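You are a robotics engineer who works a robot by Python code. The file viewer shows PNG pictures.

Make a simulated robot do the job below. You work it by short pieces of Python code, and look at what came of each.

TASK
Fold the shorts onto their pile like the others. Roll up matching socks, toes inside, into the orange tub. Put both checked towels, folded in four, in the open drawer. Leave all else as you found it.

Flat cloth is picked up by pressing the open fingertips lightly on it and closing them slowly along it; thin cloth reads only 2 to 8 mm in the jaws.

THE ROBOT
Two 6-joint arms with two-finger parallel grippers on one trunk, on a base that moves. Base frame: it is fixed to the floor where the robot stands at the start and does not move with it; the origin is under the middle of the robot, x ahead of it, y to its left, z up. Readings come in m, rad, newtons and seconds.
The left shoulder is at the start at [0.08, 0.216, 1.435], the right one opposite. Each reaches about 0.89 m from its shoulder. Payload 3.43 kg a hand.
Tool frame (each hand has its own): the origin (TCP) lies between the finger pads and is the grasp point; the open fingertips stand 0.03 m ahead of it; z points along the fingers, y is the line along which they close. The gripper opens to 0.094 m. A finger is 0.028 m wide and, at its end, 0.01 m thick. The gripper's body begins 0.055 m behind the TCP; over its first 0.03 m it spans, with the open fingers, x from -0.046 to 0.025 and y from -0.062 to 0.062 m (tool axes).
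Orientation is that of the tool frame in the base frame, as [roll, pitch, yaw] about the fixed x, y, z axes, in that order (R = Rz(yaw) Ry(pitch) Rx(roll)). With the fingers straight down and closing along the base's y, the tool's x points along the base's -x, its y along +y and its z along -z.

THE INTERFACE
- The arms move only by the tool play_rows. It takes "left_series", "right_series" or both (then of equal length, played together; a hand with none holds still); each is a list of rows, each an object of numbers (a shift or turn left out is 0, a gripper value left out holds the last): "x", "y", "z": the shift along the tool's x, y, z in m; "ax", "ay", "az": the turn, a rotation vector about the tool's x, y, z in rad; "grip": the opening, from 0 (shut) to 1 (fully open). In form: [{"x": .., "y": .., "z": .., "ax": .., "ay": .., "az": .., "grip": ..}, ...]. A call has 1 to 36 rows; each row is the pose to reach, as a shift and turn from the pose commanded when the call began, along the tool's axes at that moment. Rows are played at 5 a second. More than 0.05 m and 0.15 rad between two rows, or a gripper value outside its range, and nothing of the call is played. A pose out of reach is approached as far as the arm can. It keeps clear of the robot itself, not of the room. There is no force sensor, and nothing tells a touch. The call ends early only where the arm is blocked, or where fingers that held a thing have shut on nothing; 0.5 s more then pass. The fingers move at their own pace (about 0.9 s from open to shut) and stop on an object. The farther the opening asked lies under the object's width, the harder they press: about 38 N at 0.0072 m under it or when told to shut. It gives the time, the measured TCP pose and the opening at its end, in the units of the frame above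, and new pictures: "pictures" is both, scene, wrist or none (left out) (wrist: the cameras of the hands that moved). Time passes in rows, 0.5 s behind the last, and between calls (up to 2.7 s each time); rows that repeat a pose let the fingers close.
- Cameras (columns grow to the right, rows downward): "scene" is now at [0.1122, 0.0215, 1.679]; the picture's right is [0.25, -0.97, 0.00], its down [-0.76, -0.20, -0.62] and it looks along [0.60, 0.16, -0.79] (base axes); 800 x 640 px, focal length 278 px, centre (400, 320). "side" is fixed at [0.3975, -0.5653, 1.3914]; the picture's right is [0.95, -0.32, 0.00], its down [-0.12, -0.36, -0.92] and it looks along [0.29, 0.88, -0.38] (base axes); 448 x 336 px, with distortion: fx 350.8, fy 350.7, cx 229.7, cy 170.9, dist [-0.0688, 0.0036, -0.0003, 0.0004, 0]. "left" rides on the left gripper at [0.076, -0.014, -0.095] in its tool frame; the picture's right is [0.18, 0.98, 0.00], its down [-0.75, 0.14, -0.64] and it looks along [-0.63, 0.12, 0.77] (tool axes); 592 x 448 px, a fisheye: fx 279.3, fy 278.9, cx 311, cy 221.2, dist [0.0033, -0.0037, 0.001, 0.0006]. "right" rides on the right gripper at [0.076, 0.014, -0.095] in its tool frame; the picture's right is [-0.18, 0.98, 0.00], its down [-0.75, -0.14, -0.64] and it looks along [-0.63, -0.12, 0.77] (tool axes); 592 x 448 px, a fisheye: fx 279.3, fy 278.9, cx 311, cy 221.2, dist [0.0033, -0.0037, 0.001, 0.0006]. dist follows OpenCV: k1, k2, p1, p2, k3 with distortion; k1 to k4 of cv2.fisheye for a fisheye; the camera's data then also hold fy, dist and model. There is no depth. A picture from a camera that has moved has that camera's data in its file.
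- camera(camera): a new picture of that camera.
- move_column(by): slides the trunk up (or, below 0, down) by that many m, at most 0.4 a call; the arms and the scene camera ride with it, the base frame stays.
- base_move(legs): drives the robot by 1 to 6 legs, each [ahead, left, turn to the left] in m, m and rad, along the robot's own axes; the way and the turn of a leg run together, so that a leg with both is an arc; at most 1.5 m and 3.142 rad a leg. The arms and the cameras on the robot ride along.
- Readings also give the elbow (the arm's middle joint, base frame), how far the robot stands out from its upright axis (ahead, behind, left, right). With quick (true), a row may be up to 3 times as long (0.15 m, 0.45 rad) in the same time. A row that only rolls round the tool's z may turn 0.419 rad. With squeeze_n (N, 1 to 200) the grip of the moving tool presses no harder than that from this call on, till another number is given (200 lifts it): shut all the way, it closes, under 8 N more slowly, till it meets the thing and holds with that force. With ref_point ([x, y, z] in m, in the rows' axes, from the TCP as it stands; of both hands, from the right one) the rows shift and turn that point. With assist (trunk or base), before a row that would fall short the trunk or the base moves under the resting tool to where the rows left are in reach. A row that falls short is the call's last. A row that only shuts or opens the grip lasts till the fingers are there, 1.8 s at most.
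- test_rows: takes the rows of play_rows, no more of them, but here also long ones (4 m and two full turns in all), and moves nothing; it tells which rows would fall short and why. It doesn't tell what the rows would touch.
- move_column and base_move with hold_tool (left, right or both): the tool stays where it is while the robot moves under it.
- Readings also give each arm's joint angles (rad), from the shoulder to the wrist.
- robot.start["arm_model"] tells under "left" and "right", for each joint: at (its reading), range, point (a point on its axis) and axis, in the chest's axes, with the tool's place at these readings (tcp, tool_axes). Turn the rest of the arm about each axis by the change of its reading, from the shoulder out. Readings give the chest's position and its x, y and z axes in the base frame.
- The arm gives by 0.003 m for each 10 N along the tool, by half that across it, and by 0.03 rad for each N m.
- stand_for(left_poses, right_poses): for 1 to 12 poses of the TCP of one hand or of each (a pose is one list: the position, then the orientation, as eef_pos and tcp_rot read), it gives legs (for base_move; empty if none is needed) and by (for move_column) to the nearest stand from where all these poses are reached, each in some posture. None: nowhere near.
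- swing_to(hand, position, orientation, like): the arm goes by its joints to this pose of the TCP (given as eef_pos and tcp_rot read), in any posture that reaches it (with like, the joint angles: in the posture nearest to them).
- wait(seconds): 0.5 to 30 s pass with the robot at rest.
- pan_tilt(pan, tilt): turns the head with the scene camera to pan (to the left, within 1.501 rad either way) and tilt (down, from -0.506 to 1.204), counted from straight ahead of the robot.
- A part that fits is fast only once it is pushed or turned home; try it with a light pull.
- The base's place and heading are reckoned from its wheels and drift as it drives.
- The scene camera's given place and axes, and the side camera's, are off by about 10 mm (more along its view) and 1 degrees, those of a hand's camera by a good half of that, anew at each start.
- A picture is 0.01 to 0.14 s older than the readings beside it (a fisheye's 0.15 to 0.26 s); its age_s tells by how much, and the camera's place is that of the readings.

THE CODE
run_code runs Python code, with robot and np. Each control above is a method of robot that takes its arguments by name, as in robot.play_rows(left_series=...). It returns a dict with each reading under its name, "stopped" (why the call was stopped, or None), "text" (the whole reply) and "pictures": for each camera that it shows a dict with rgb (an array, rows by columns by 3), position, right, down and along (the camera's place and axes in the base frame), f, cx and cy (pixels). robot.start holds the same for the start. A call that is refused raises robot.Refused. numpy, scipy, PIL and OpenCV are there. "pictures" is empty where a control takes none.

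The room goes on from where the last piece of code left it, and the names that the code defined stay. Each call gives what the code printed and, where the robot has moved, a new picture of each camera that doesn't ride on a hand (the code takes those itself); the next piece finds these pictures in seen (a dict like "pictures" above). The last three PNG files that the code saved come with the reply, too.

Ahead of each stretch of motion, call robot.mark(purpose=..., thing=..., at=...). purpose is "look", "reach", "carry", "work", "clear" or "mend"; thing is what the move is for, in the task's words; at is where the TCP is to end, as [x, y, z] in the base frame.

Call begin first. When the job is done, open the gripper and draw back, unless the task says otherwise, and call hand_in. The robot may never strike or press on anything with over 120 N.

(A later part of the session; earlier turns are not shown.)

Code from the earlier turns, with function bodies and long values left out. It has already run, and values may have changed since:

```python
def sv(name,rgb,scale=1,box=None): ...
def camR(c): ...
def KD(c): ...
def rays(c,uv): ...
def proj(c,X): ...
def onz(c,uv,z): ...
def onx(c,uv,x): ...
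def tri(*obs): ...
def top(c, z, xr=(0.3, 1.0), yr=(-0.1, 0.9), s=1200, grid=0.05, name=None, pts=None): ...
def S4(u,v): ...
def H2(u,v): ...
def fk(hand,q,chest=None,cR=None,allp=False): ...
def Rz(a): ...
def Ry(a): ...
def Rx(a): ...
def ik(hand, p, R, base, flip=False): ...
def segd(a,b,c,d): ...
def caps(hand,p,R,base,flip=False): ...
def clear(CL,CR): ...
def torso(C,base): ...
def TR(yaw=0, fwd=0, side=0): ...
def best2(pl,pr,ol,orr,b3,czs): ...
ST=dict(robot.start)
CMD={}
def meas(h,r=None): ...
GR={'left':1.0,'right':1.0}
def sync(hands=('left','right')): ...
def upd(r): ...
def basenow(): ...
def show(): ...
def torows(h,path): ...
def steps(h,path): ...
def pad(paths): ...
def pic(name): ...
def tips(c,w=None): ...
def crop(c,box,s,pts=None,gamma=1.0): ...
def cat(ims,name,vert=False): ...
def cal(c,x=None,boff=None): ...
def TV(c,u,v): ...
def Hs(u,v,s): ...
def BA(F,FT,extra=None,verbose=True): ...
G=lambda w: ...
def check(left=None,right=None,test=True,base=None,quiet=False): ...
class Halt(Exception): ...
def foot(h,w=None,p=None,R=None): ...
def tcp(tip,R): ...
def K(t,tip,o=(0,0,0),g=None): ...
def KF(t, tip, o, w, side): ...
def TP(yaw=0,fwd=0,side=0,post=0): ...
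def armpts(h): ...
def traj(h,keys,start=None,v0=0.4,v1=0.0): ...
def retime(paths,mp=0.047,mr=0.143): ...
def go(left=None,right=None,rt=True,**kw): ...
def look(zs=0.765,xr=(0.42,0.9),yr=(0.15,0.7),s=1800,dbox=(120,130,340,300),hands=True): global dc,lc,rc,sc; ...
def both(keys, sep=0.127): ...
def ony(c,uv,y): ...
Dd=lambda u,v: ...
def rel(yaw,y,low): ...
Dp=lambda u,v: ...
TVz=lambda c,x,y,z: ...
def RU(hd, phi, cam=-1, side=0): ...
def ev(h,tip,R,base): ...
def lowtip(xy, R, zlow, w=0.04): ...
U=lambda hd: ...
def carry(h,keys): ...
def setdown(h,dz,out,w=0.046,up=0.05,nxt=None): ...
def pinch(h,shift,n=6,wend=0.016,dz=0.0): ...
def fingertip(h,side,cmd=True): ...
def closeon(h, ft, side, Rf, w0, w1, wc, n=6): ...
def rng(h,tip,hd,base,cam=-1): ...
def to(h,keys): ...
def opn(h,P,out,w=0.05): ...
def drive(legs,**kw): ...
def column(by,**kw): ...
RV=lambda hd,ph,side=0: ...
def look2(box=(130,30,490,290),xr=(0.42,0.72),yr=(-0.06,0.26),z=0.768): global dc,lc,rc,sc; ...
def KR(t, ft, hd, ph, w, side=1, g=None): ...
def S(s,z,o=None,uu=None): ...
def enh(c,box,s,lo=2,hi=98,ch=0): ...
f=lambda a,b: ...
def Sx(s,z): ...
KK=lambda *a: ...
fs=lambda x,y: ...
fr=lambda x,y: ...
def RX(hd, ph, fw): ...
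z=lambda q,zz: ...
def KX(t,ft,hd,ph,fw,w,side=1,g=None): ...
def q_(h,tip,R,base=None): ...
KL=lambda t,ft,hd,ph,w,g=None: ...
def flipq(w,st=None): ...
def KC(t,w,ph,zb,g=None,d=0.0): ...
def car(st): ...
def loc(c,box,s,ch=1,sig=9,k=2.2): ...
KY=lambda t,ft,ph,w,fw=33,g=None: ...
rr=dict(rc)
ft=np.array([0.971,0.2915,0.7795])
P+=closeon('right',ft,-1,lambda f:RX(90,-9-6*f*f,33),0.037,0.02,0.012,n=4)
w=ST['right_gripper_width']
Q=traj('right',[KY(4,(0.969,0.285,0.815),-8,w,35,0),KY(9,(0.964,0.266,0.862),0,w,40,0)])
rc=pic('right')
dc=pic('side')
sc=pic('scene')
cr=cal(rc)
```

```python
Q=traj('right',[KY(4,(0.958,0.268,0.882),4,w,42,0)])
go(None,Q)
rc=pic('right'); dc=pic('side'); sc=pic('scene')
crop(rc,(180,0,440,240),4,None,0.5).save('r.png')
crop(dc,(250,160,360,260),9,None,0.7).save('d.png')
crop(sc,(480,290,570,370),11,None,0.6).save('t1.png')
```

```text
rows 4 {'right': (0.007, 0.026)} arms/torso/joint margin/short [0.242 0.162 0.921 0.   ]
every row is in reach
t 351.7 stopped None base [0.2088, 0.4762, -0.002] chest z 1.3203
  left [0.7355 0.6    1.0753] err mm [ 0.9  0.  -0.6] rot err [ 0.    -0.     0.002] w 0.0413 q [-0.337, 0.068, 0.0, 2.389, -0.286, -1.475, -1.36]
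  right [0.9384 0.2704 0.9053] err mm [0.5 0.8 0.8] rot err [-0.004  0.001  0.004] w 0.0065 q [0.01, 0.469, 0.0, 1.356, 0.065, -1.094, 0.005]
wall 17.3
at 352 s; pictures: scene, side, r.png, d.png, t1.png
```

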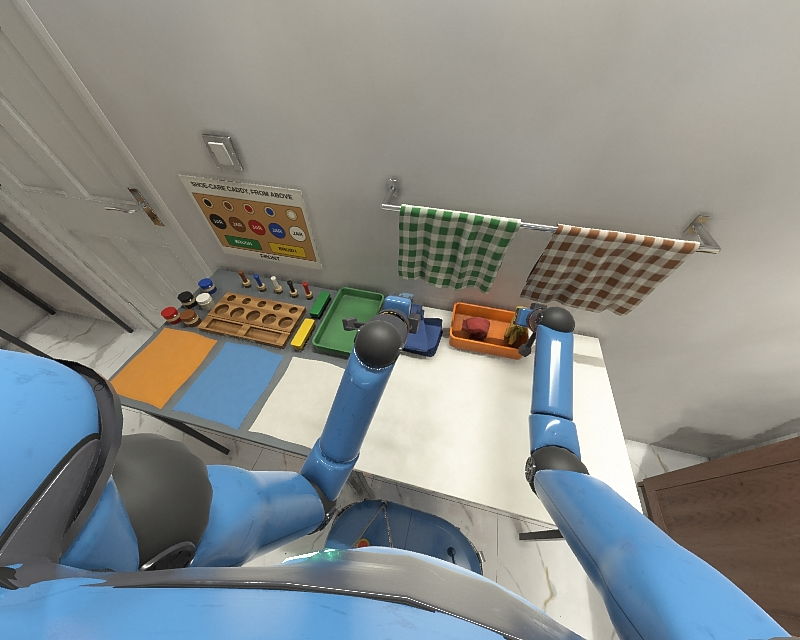

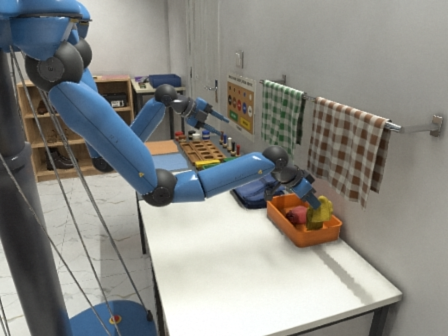

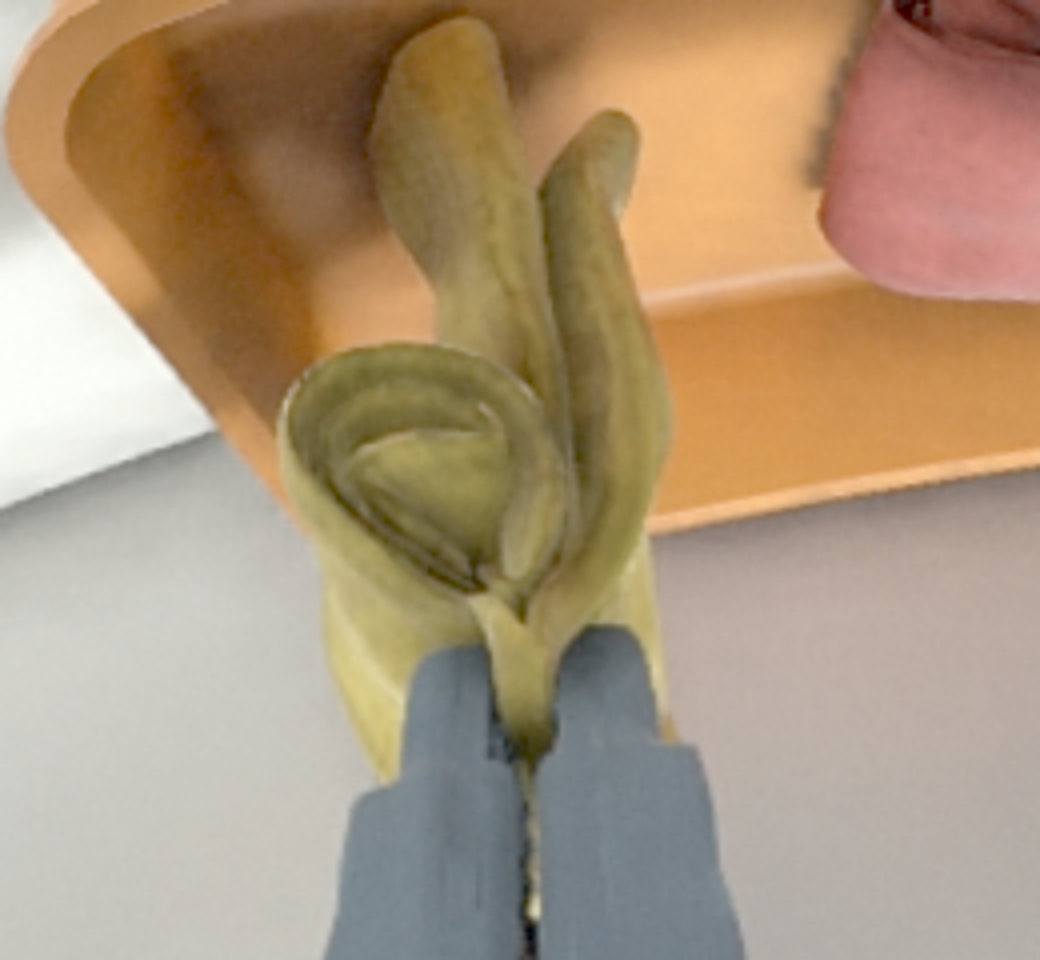

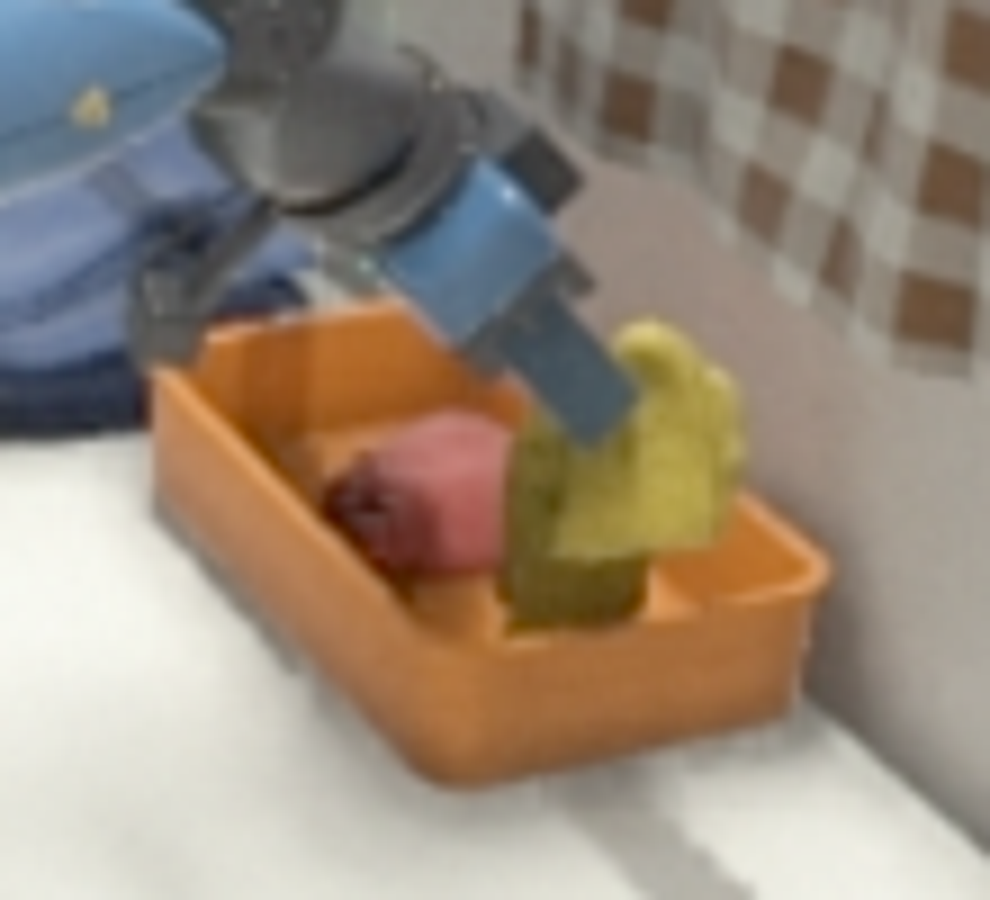

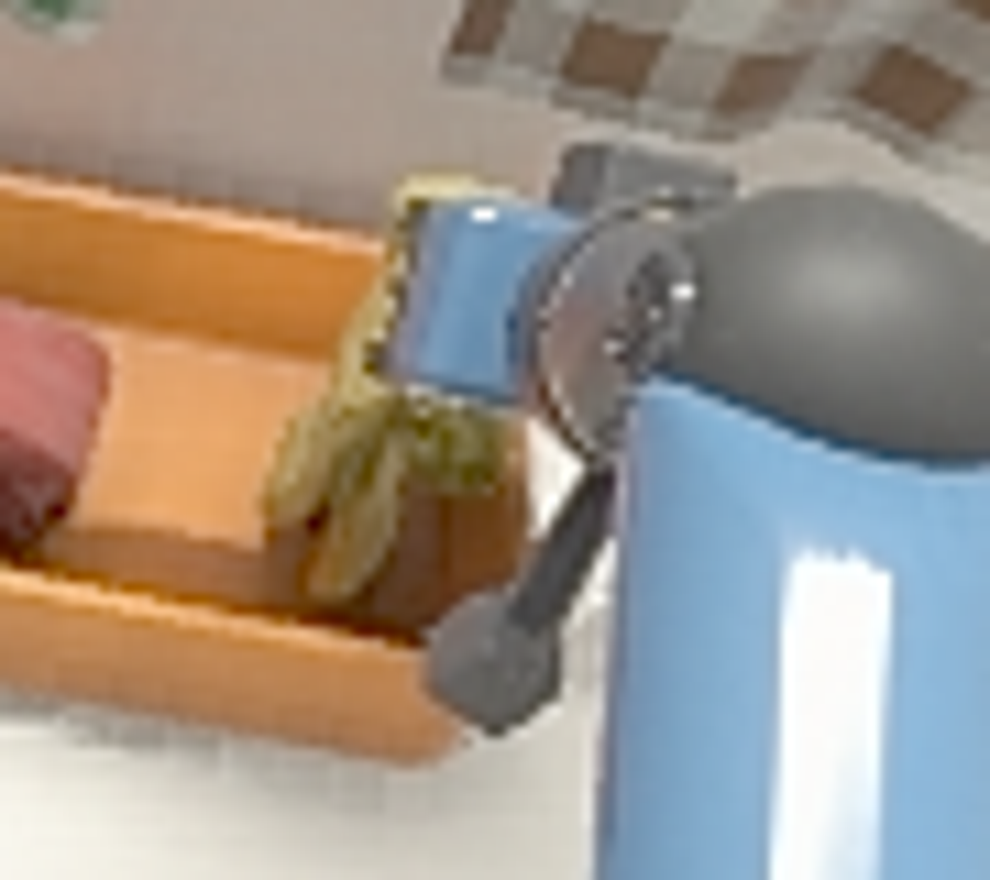

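```python
Q=traj('right',[KY(3,(0.961,0.263,0.864),-14,w,39,0),KY(5,(0.964,0.277,0.848),-22,w,36,0),KY(8,(0.966,0.312,0.838),-24,w,34,0)])
go(None,Q)
rc=pic('right'); dc=pic('side'); sc=pic('scene')
crop(rc,(160,0,440,240),4,None,0.5).save('r.png')
crop(dc,(250,160,360,260),9,None,0.7).save('d.png')
crop(sc,(460,290,550,370),11,None,0.6).save('t1.png')
```

```text
rows 8 {'right': (0.0156, 0.123)} arms/torso/joint margin/short [0.149 0.161 0.899 0.   ]
every row is in reach
t 354.9 stopped None base [0.2088, 0.4762, -0.002] chest z 1.3203
  left [0.7356 0.6001 1.0752] err mm [ 1.   0.1 -0.7] rot err [ 0.    -0.     0.002] w 0.0413 q [-0.337, 0.068, 0.0, 2.389, -0.286, -1.475, -1.36]
  right [0.9497 0.3263 0.8604] err mm [0.5 1.3 1. ] rot err [ 0.001 -0.002  0.003] w 0.0063 q [-0.232, 0.632, 0.0, 0.948, -0.539, -1.091, 0.234]
wall 21.1
at 355 s; pictures: scene, side, r.png, d.png, t1.png
```

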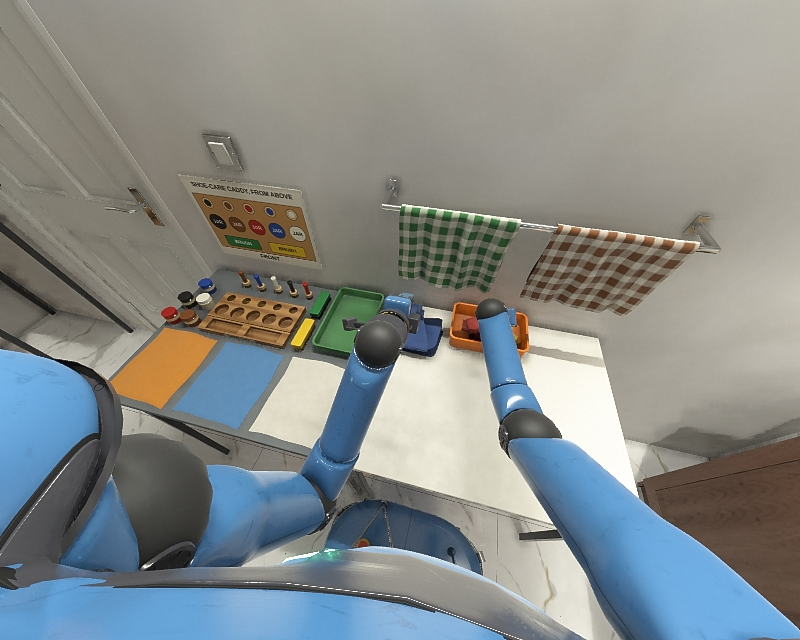

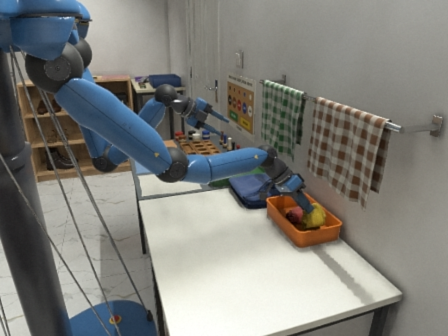

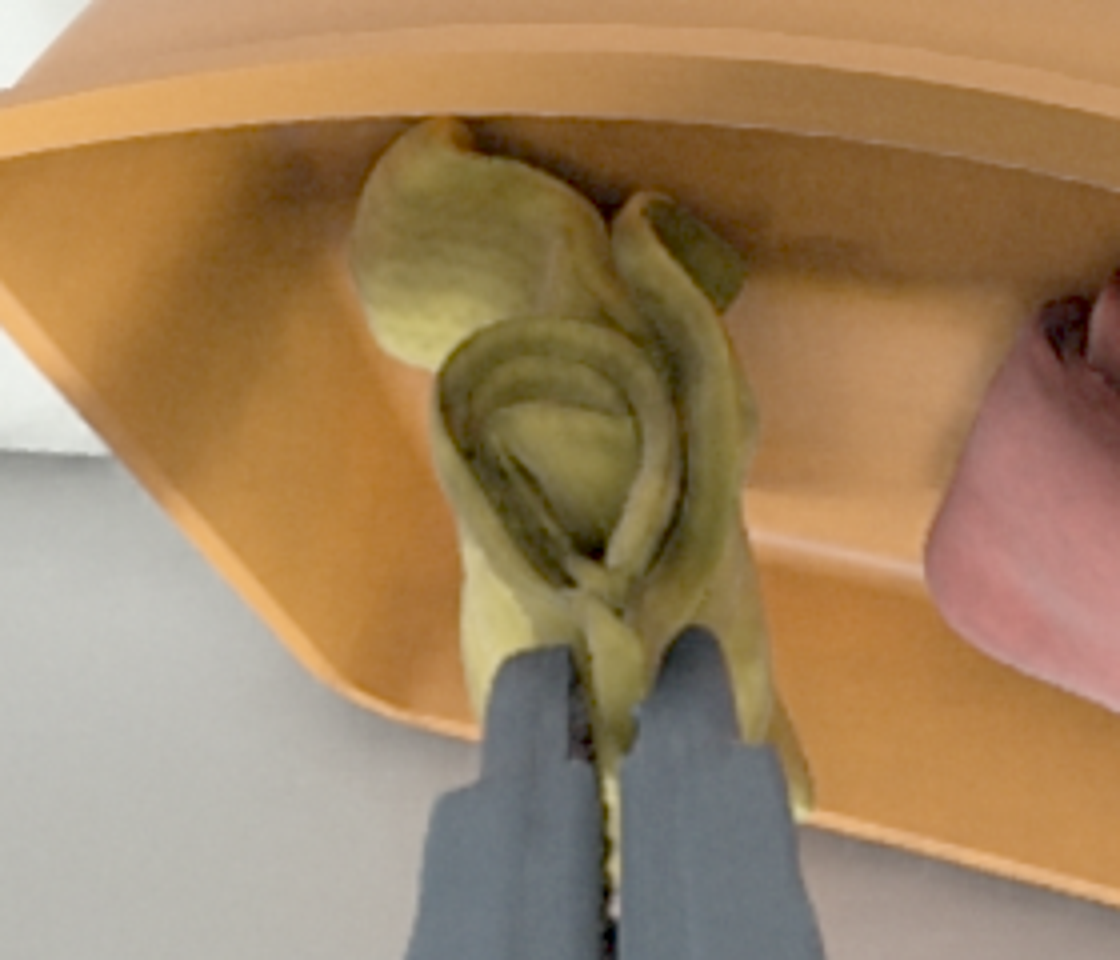

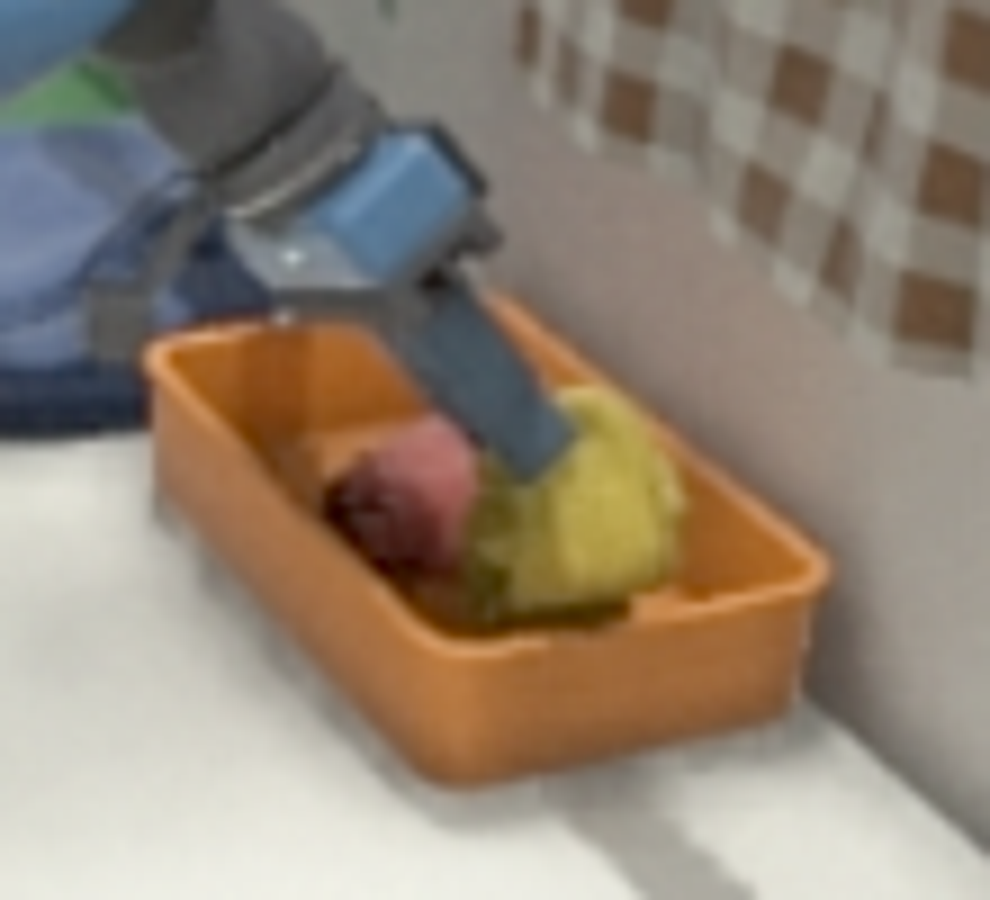

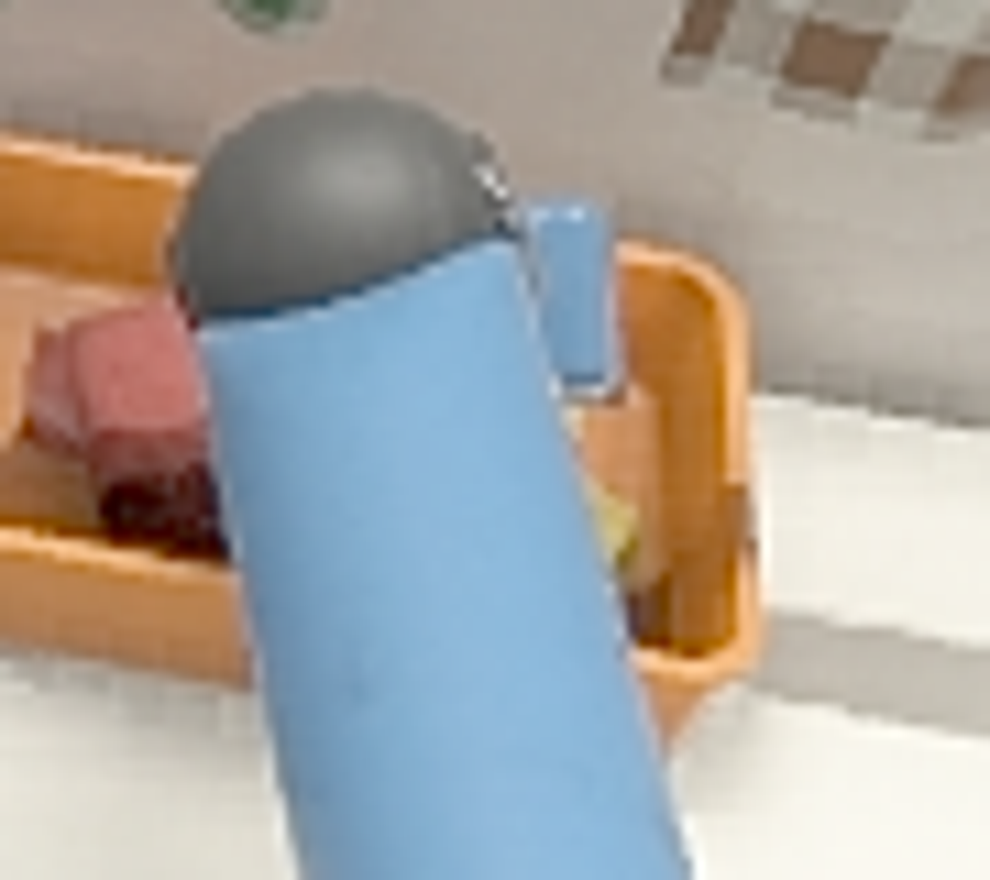

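```python
cs=pic('side'); cc=pic('scene'); cr=pic('right')
from PIL import Image
Image.fromarray(cs['rgb']).crop((250,160,360,260)).resize((990,900),Image.BICUBIC).save('a.png')
Image.fromarray(cc['rgb']).crop((460,290,550,370)).resize((990,880),Image.BICUBIC).save('b.png')
Image.fromarray(cr['rgb']).resize((1184,896),Image.BICUBIC).save('c.png')
print(CMD, GR)
```

```text
{'left': (array([0.73455856, 0.6       , 1.07589758]), array([[ 1.24900090e-16,  5.29919264e-01,  8.48048096e-01],
       [ 1.00000000e+00,  1.24900090e-16, -1.66533454e-16],
       [-1.66533454e-16,  8.48048096e-01, -5.29919264e-01]])), 'right': (array([0.94922421, 0.32499367, 0.85943968]), array([[-8.29037573e-01,  1.38777878e-17,  5.59192903e-01],
       [-2.27444244e-01,  9.13545458e-01, -3.37199959e-01],
       [-5.10848137e-01, -4.06736643e-01, -7.57363509e-01]]))} {'left': 0.425531914893617, 'right': 0.0}
at 355 s; pictures: a.png, b.png, c.png
```

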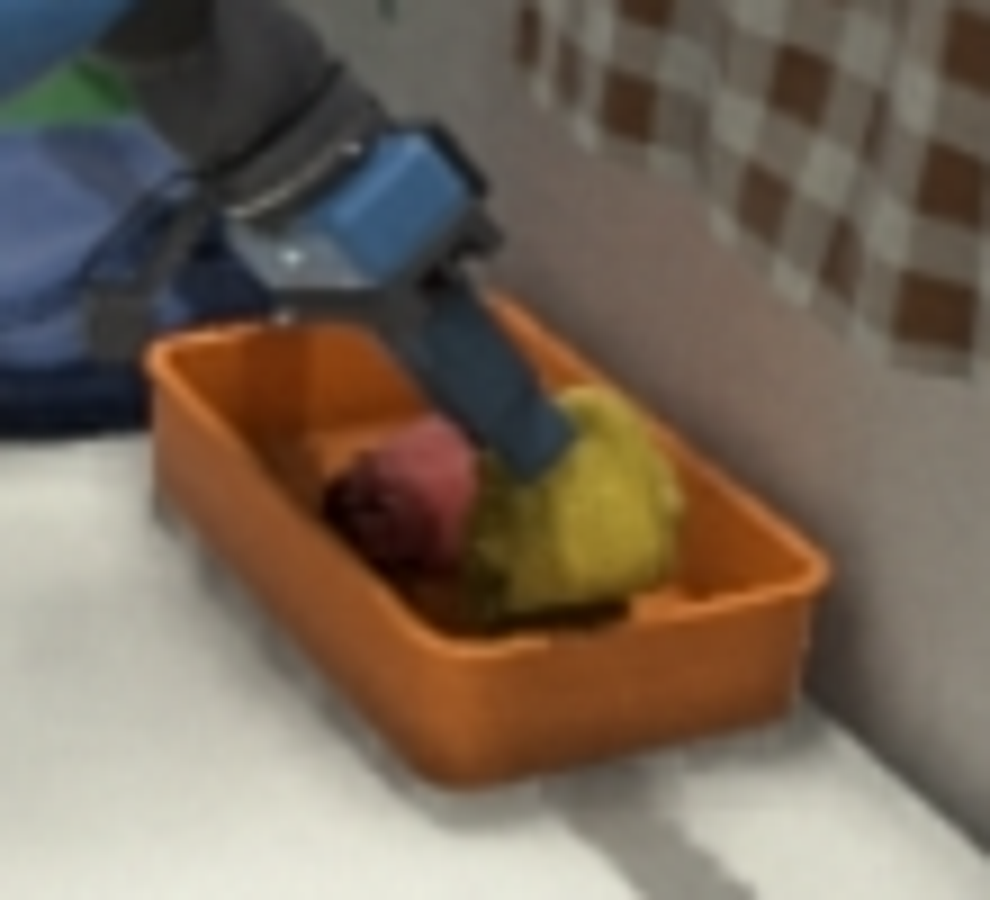

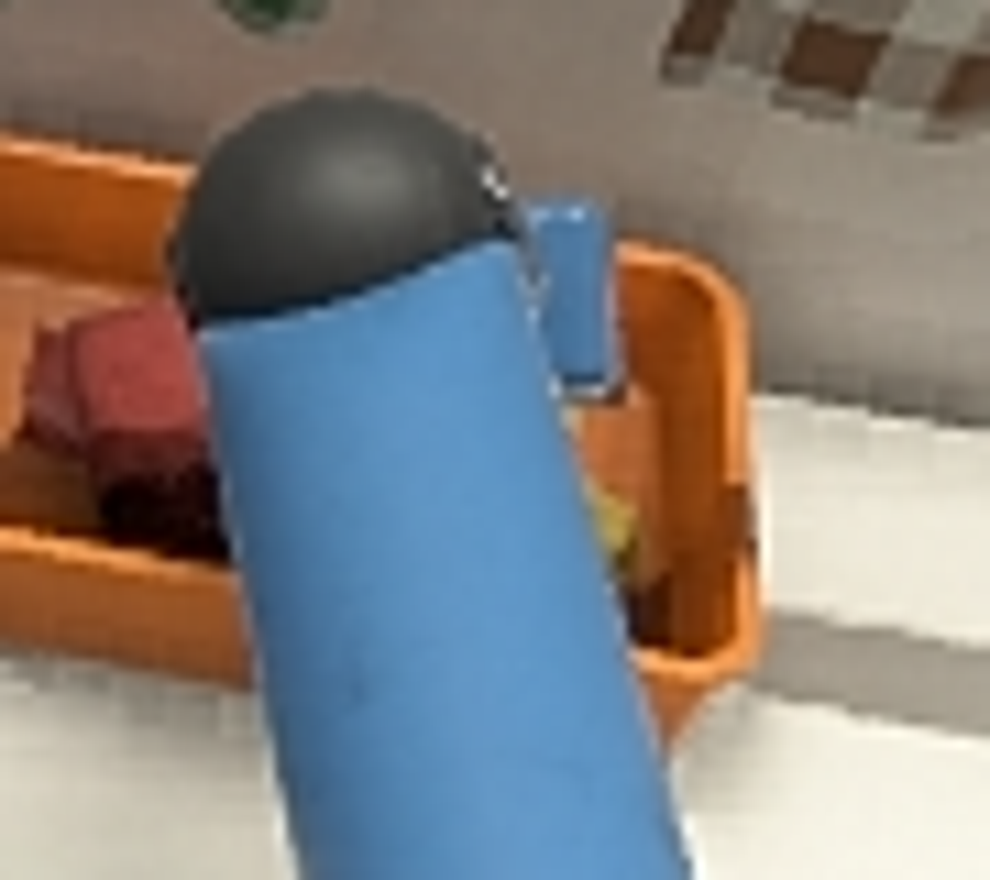

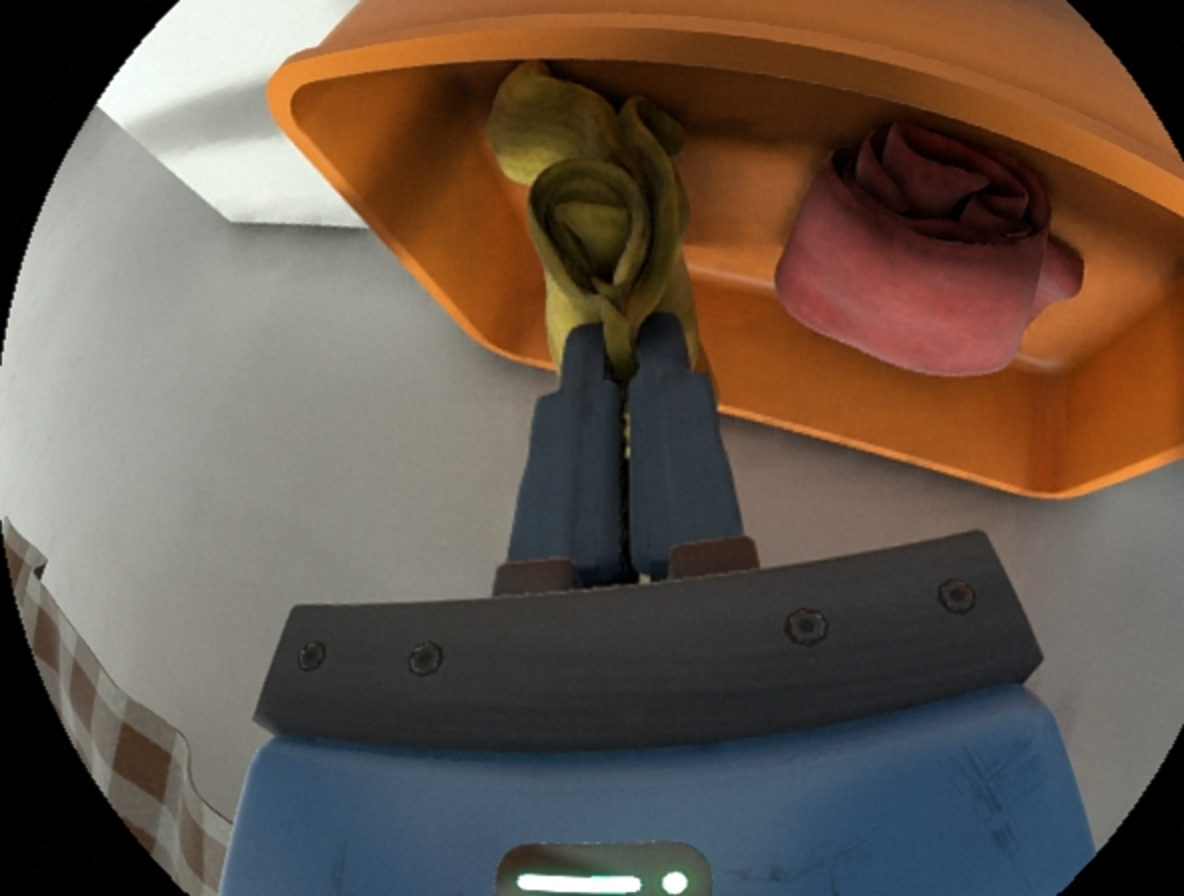

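```python
def gpts(p,R,w):
    P_=[]
    for s_ in(-1,1):
        for zz in np.linspace(0.03,-0.055,18):
            th=0.010+(0.03-zz)/0.085*0.010
            for xx in(-0.014,0,0.014): P_.append([xx,s_*(w/2+th),zz])
    for zz in(-0.055,-0.07,-0.085,-0.11):
        for xx in np.linspace(-0.046,0.025,8):
            for yy in np.linspace(-0.062,0.062,25): P_.append([xx,yy,zz])
    for xx in(0.03,0.045,0.06,0.075,0.095):
        for yy in(-0.012,0.014,0.04):
            for zz in(-0.085,-0.1,-0.12): P_.append([xx,yy,zz])
    return p+np.array(P_)@R.T
tubpts=np.array([[x_,y_,z_] for z_ in(0.818,0.81,0.80,0.79) for x_,y_ in [(a_,b_) for a_ in np.linspace(0.878,1.037,40) for b_ in(0.232,0.238)]+[(a_,b_) for a_ in(0.878,0.885) for b_ in np.linspace(0.232,0.476,50)]])
from scipy.spatial import cKDTree
tt_=cKDTree(tubpts)
for ph in(15,20,25,30,35,40):
  for fw_ in(28,33):
    k=KY(0,(0.968,0.284,0.792),ph,0.006,fw_); g_=gpts(k[1],k[2],0.006); d_,i_=tt_.query(g_); j=d_.argmin()
    tip=k[1]+0.03*k[2][:,2]
    print(ph,fw_,round(d_[j],4),g_[j].round(3),'wrist',(tip-0.24*k[2][:,2]).round(3),q_('right',tip,k[2]))
crop(cr,(220,10,380,210),5,None,0.7).save('a.png')
```

```text
15 28 0.0218 [0.93  0.257 0.828] wrist [0.855 0.232 0.997] (array([ 0.05,  0.69,  0.  ,  0.76,  0.31, -0.99, -0.1 ]), 0.0, 0.73, 0.221)
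15 33 0.0192 [0.901 0.227 0.836] wrist [0.837 0.235 0.987] (array([ 0.05,  0.62,  0.  ,  0.87,  0.31, -0.93, -0.09]), 0.0, 0.83, 0.204)
20 28 0.018 [0.93  0.254 0.826] wrist [0.855 0.214 0.992] (array([ 0.08,  0.71,  0.  ,  0.72,  0.42, -0.98, -0.15]), 0.0, 0.69, 0.228)
20 33 0.0156 [0.901 0.228 0.833] wrist [0.837 0.218 0.982] (array([ 0.08,  0.63,  0.  ,  0.83,  0.43, -0.92, -0.14]), 0.0, 0.8, 0.209)
25 28 0.0141 [0.927 0.249 0.827] wrist [0.855 0.197 0.985] (array([ 0.11,  0.73,  0.  ,  0.66,  0.54, -0.98, -0.21]), 0.0, 0.63, 0.236)
25 33 0.0124 [0.901 0.225 0.828] wrist [0.837 0.202 0.976] (array([ 0.11,  0.64,  0.  ,  0.79,  0.54, -0.92, -0.2 ]), 0.0, 0.75, 0.216)
30 28 0.0098 [0.927 0.246 0.824] wrist [0.855 0.181 0.977] (array([ 0.14,  0.76,  0.  ,  0.58,  0.66, -0.96, -0.29]), 0.0, 0.54, 0.245)
30 33 0.0094 [0.901 0.226 0.825] wrist [0.837 0.186 0.968] (array([ 0.13,  0.66,  0.  ,  0.72,  0.66, -0.92, -0.26]), 0.0, 0.69, 0.224)
35 28 0.0059 [0.927 0.243 0.82 ] wrist [0.855 0.165 0.967] (array([ 0.17,  0.82,  0.  ,  0.44,  0.79, -0.94, -0.39]), 0.0, 0.4, 0.26)
35 33 0.0056 [0.921 0.243 0.82 ] wrist [0.837 0.171 0.959] (array([ 0.16,  0.69,  0.  ,  0.64,  0.79, -0.92, -0.34]), 0.0, 0.6, 0.233)
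40 28 0.0024 [0.925 0.238 0.82 ] wrist [0.855 0.15  0.956] (array([ 0.19,  0.91,  0.  ,  0.22,  0.96, -0.91, -0.54]), 0.008, 0.18, 0.28)
40 33 0.0017 [0.935 0.239 0.82 ] wrist [0.837 0.157 0.948] (array([ 0.18,  0.74,  0.  ,  0.51,  0.92, -0.91, -0.44]), 0.0, 0.48, 0.247)
at 355 s; pictures: a.png
```

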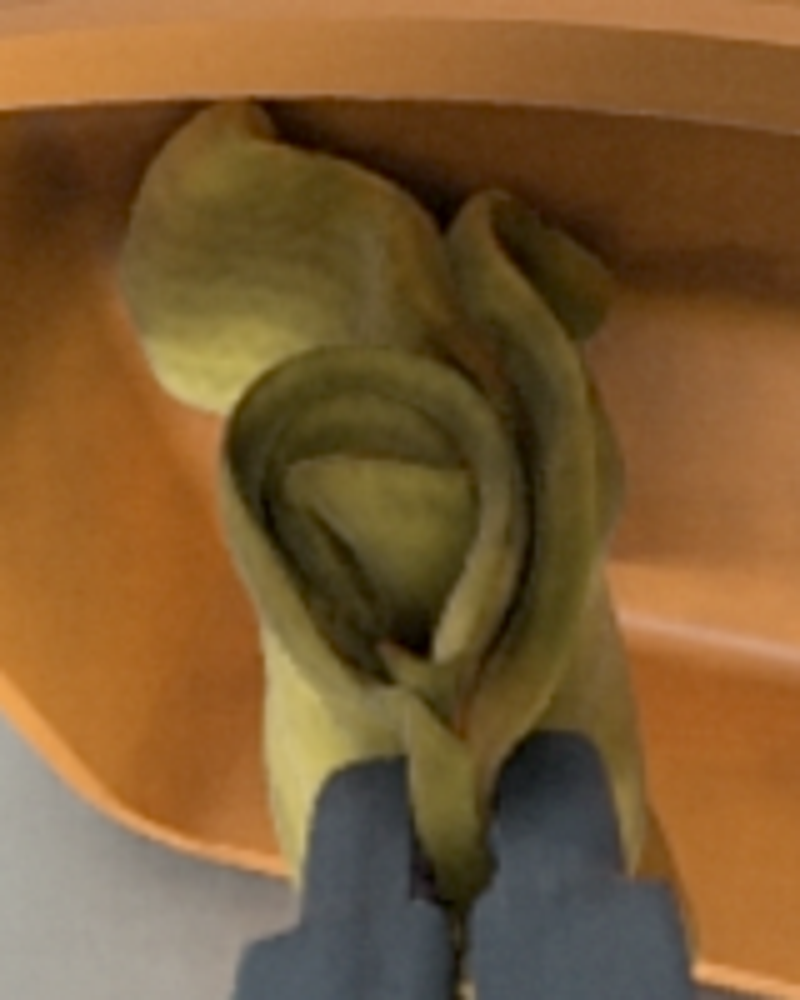

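```python
robot.mark(purpose="carry",thing="yellow socks",at=[0.952,0.288,0.834])
w=0.006
pr=traj('right',[KY(3,(0.966,0.307,0.836),0,w,33,0.0),KY(7,(0.967,0.297,0.812),28,w,32,0.0)])
check(right=pr,test=False); go(right=pr)
def tubview():
    global cs,cc,cr
    cs=pic('side'); cc=pic('scene'); cr=pic('right')
    cat([crop(cs,(250,160,360,260),7,None,0.8),crop(cc,(460,290,550,370),8.75,None,0.8)],'a.png')
    crop(cr,(130,0,490,260),3.2,None,0.7).save('b.png')
tubview()
```

```text
rows 7 {'right': (0.0114, 0.16)} arms/torso/joint margin/short [0.167 0.174 0.824 0.   ]
rows 8 {'right': (0.0094, 0.131)} arms/torso/joint margin/short [0.165 0.174 0.824 0.   ]
every row is in reach
t 357.1 stopped None base [0.2088, 0.4762, -0.002] chest z 1.3203
  left [0.7354 0.5999 1.0753] err mm [ 0.8 -0.1 -0.6] rot err [ 0.    -0.001  0.002] w 0.0413 q [-0.337, 0.068, 0.0, 2.389, -0.286, -1.475, -1.36]
  right [0.9516 0.2884 0.8374] err mm [0.5 0.7 1.5] rot err [ 0.001 -0.002  0.003] w 0.006 q [0.106, 0.632, 0.0, 0.871, 0.567, -1.005, -0.15]
wall 23.8
at 357 s; pictures: scene, side, a.png, b.png
```

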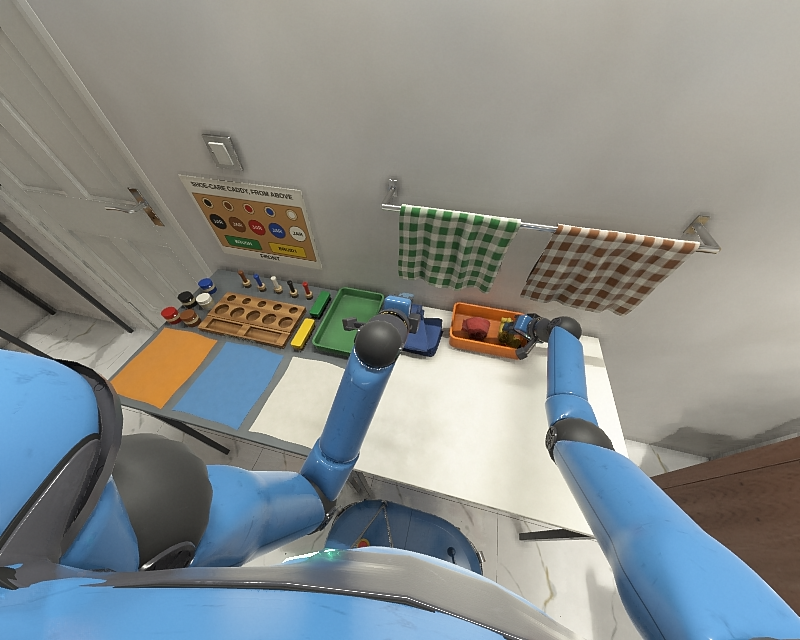

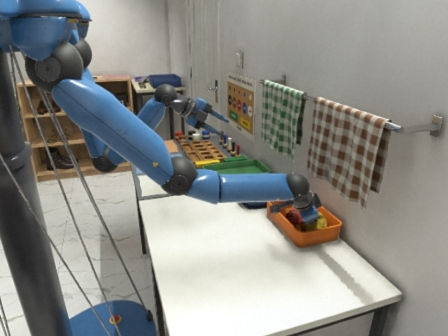

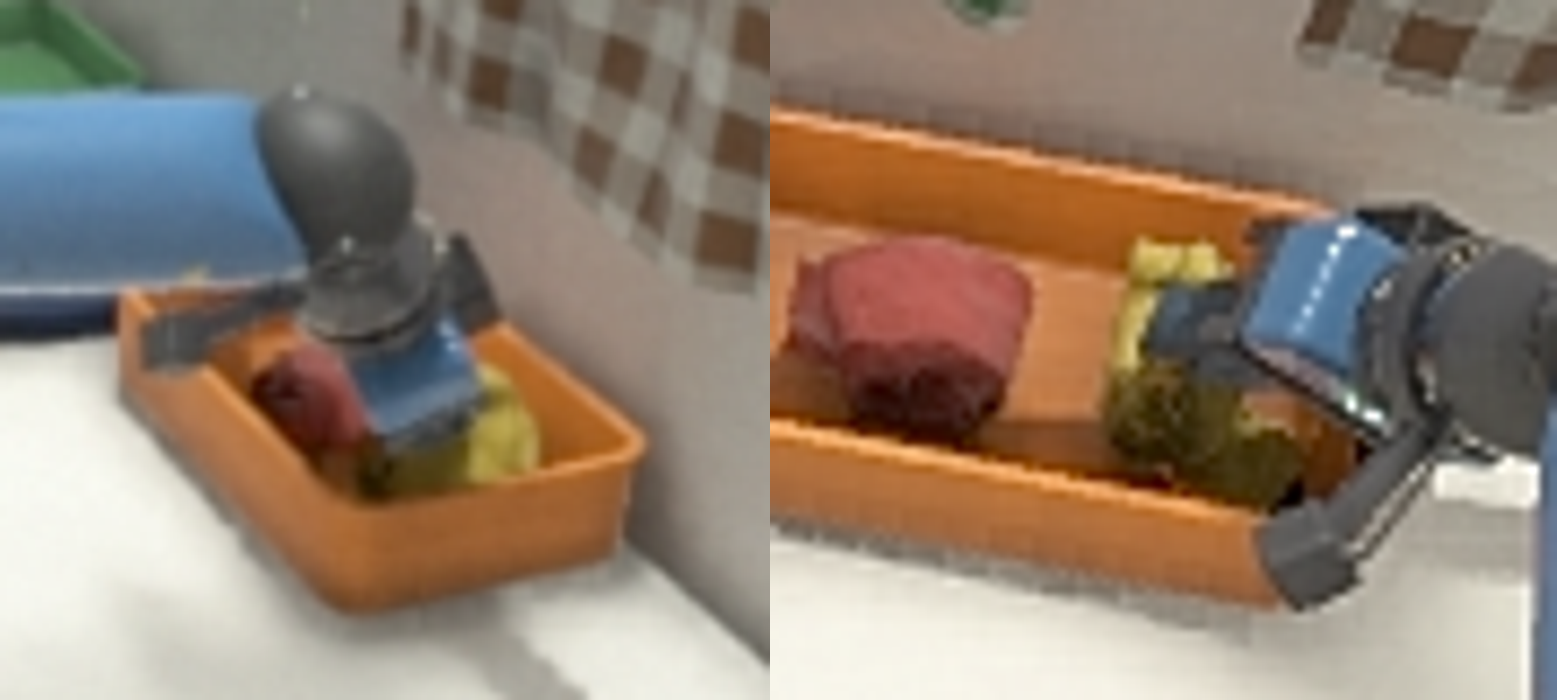

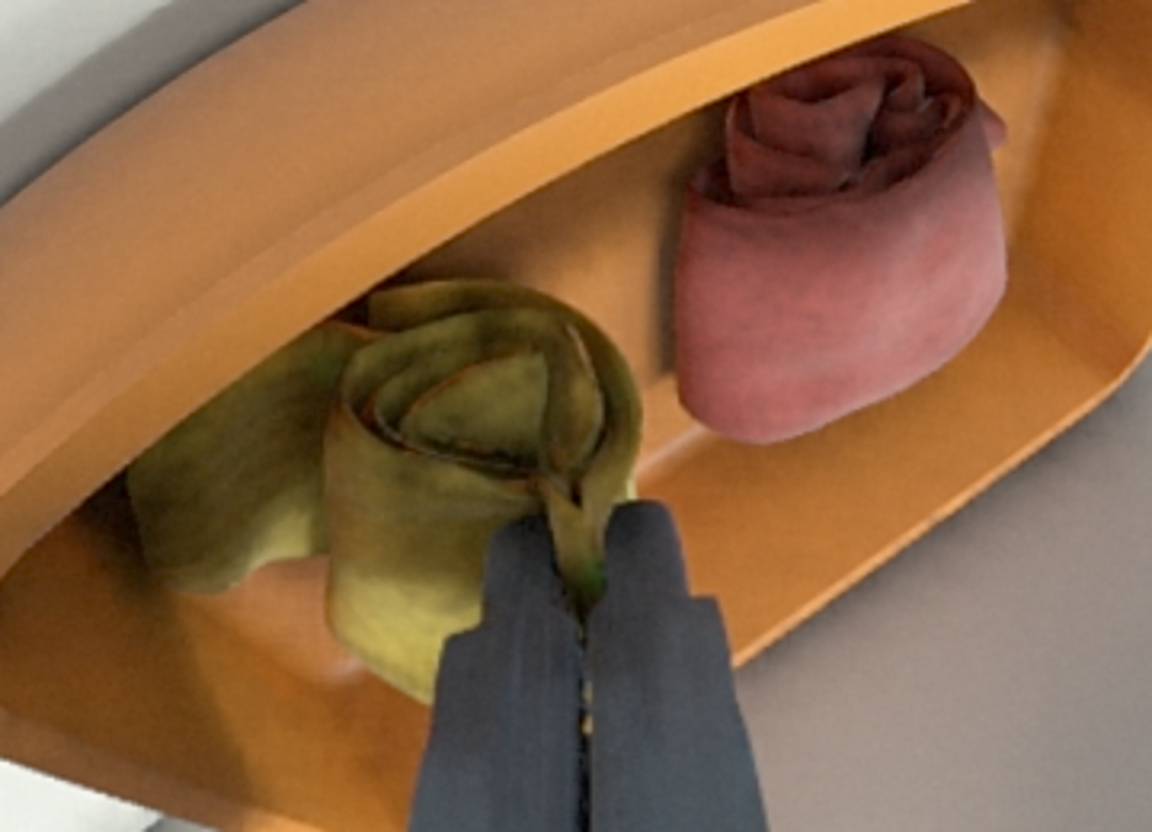

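```python
pr=traj('right',[KY(3,(0.967,0.311,0.806),28,w,32,0.0),KY(5,(0.967,0.305,0.799),28,w,32,0.0),KY(10,(0.968,0.278,0.791),24,w,32,0.0)])
print(min(tt_.query(gpts(p_,R_,w))[0].min() for p_,R_,g_ in pr))
check(right=pr,test=False); go(right=pr); tubview()
```

```text
0.008152909239605613
rows 10 {'right': (0.0069, 0.021)} arms/torso/joint margin/short [0.248 0.211 0.729 0.   ]
rows 10 {'right': (0.0069, 0.021)} arms/torso/joint margin/short [0.248 0.211 0.729 0.   ]
every row is in reach
t 359.5 stopped None base [0.2088, 0.4762, -0.002] chest z 1.3203
  left [0.7354 0.6001 1.0753] err mm [ 0.8  0.1 -0.6] rot err [ 0.    -0.001  0.002] w 0.0413 q [-0.337, 0.068, 0.0, 2.389, -0.286, -1.475, -1.36]
  right [0.9527 0.2714 0.8168] err mm [0.6 1.  1.3] rot err [-0.001  0.002  0.005] w 0.006 q [0.117, 0.658, 0.0, 0.773, 0.524, -0.944, -0.202]
wall 43.5
at 360 s; pictures: scene, side, a.png, b.png
```

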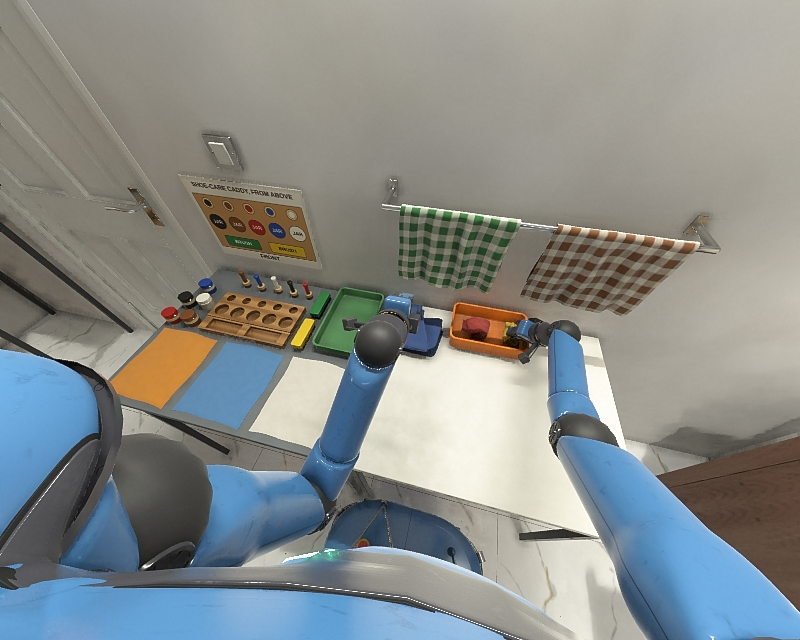

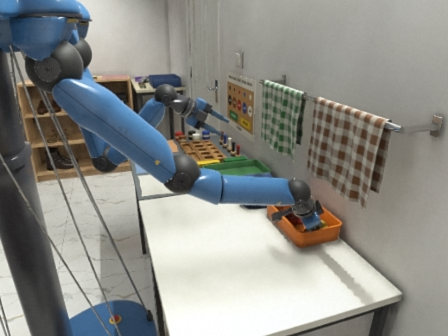

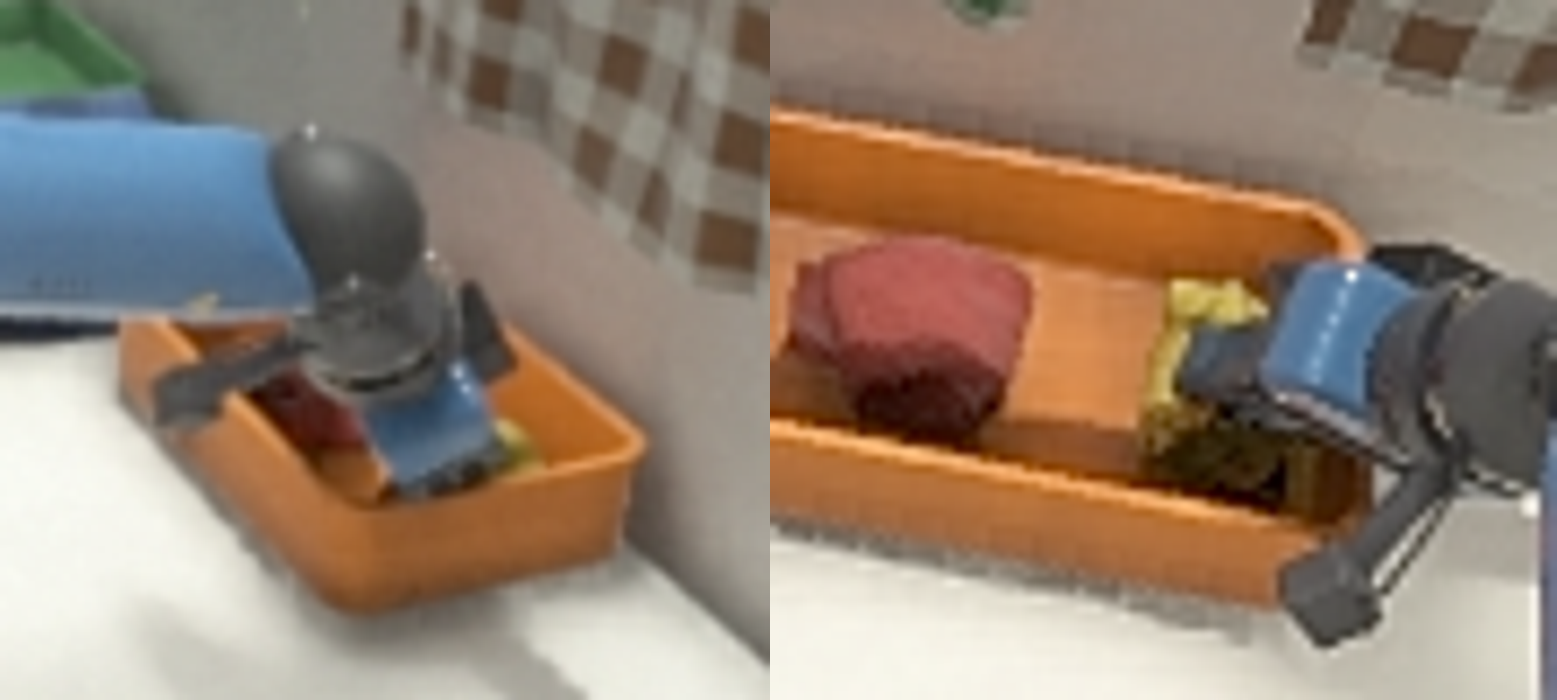

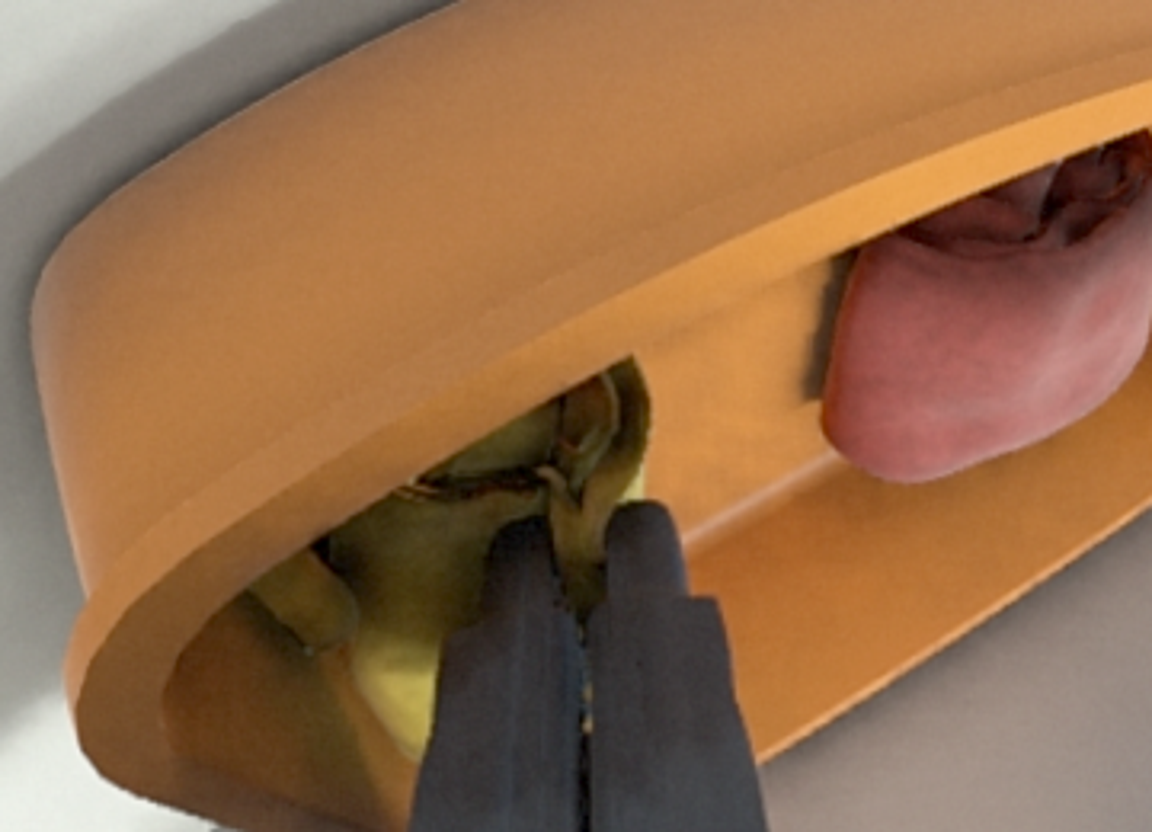

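```python
robot.mark(purpose="clear",thing="yellow socks",at=[0.935,0.285,0.885])
p,R=CMD['right']; w2=0.022
pr=[(p+[0,0.001,0.0005],R,G(0.014)),(p+[0,0.002,0.001],R,G(w2)),(p+[0,0.002,0.002],R,G(w2))]
p2=p+[0,0.002,0.002]
pr+=traj('right',[(3,p2-0.02*R[:,2]+[0,0.002,0.004],R,G(w2)),K(8,(0.953,0.29,0.862),RX(90,4,42),G(w2))],start=pr[-1])
print(min(tt_.query(gpts(p_,R_,w2))[0].min() for p_,R_,g_ in pr))
check(right=pr,test=False); go(right=pr); tubview()
```

```text
0.0027624611434865433
rows 11 {'right': (0.0138, 0.116)} arms/torso/joint margin/short [0.24  0.153 0.732 0.   ]
rows 11 {'right': (0.0138, 0.116)} arms/torso/joint margin/short [0.24  0.153 0.732 0.   ]
every row is in reach
t 362.4 stopped None base [0.2088, 0.4762, -0.002] chest z 1.3203
  left [0.7355 0.5998 1.0753] err mm [ 0.9 -0.2 -0.6] rot err [ 0.    -0.     0.002] w 0.0413 q [-0.337, 0.068, 0.0, 2.389, -0.286, -1.475, -1.36]
  right [0.9329 0.2886 0.8856] err mm [-0.   0.2  1.4] rot err [ 0.003 -0.     0.001] w 0.022 q [-0.024, 0.445, 0.0, 1.332, 0.04, -1.04, 0.047]
wall 22.3
at 362 s; pictures: scene, side, a.png, b.png
```

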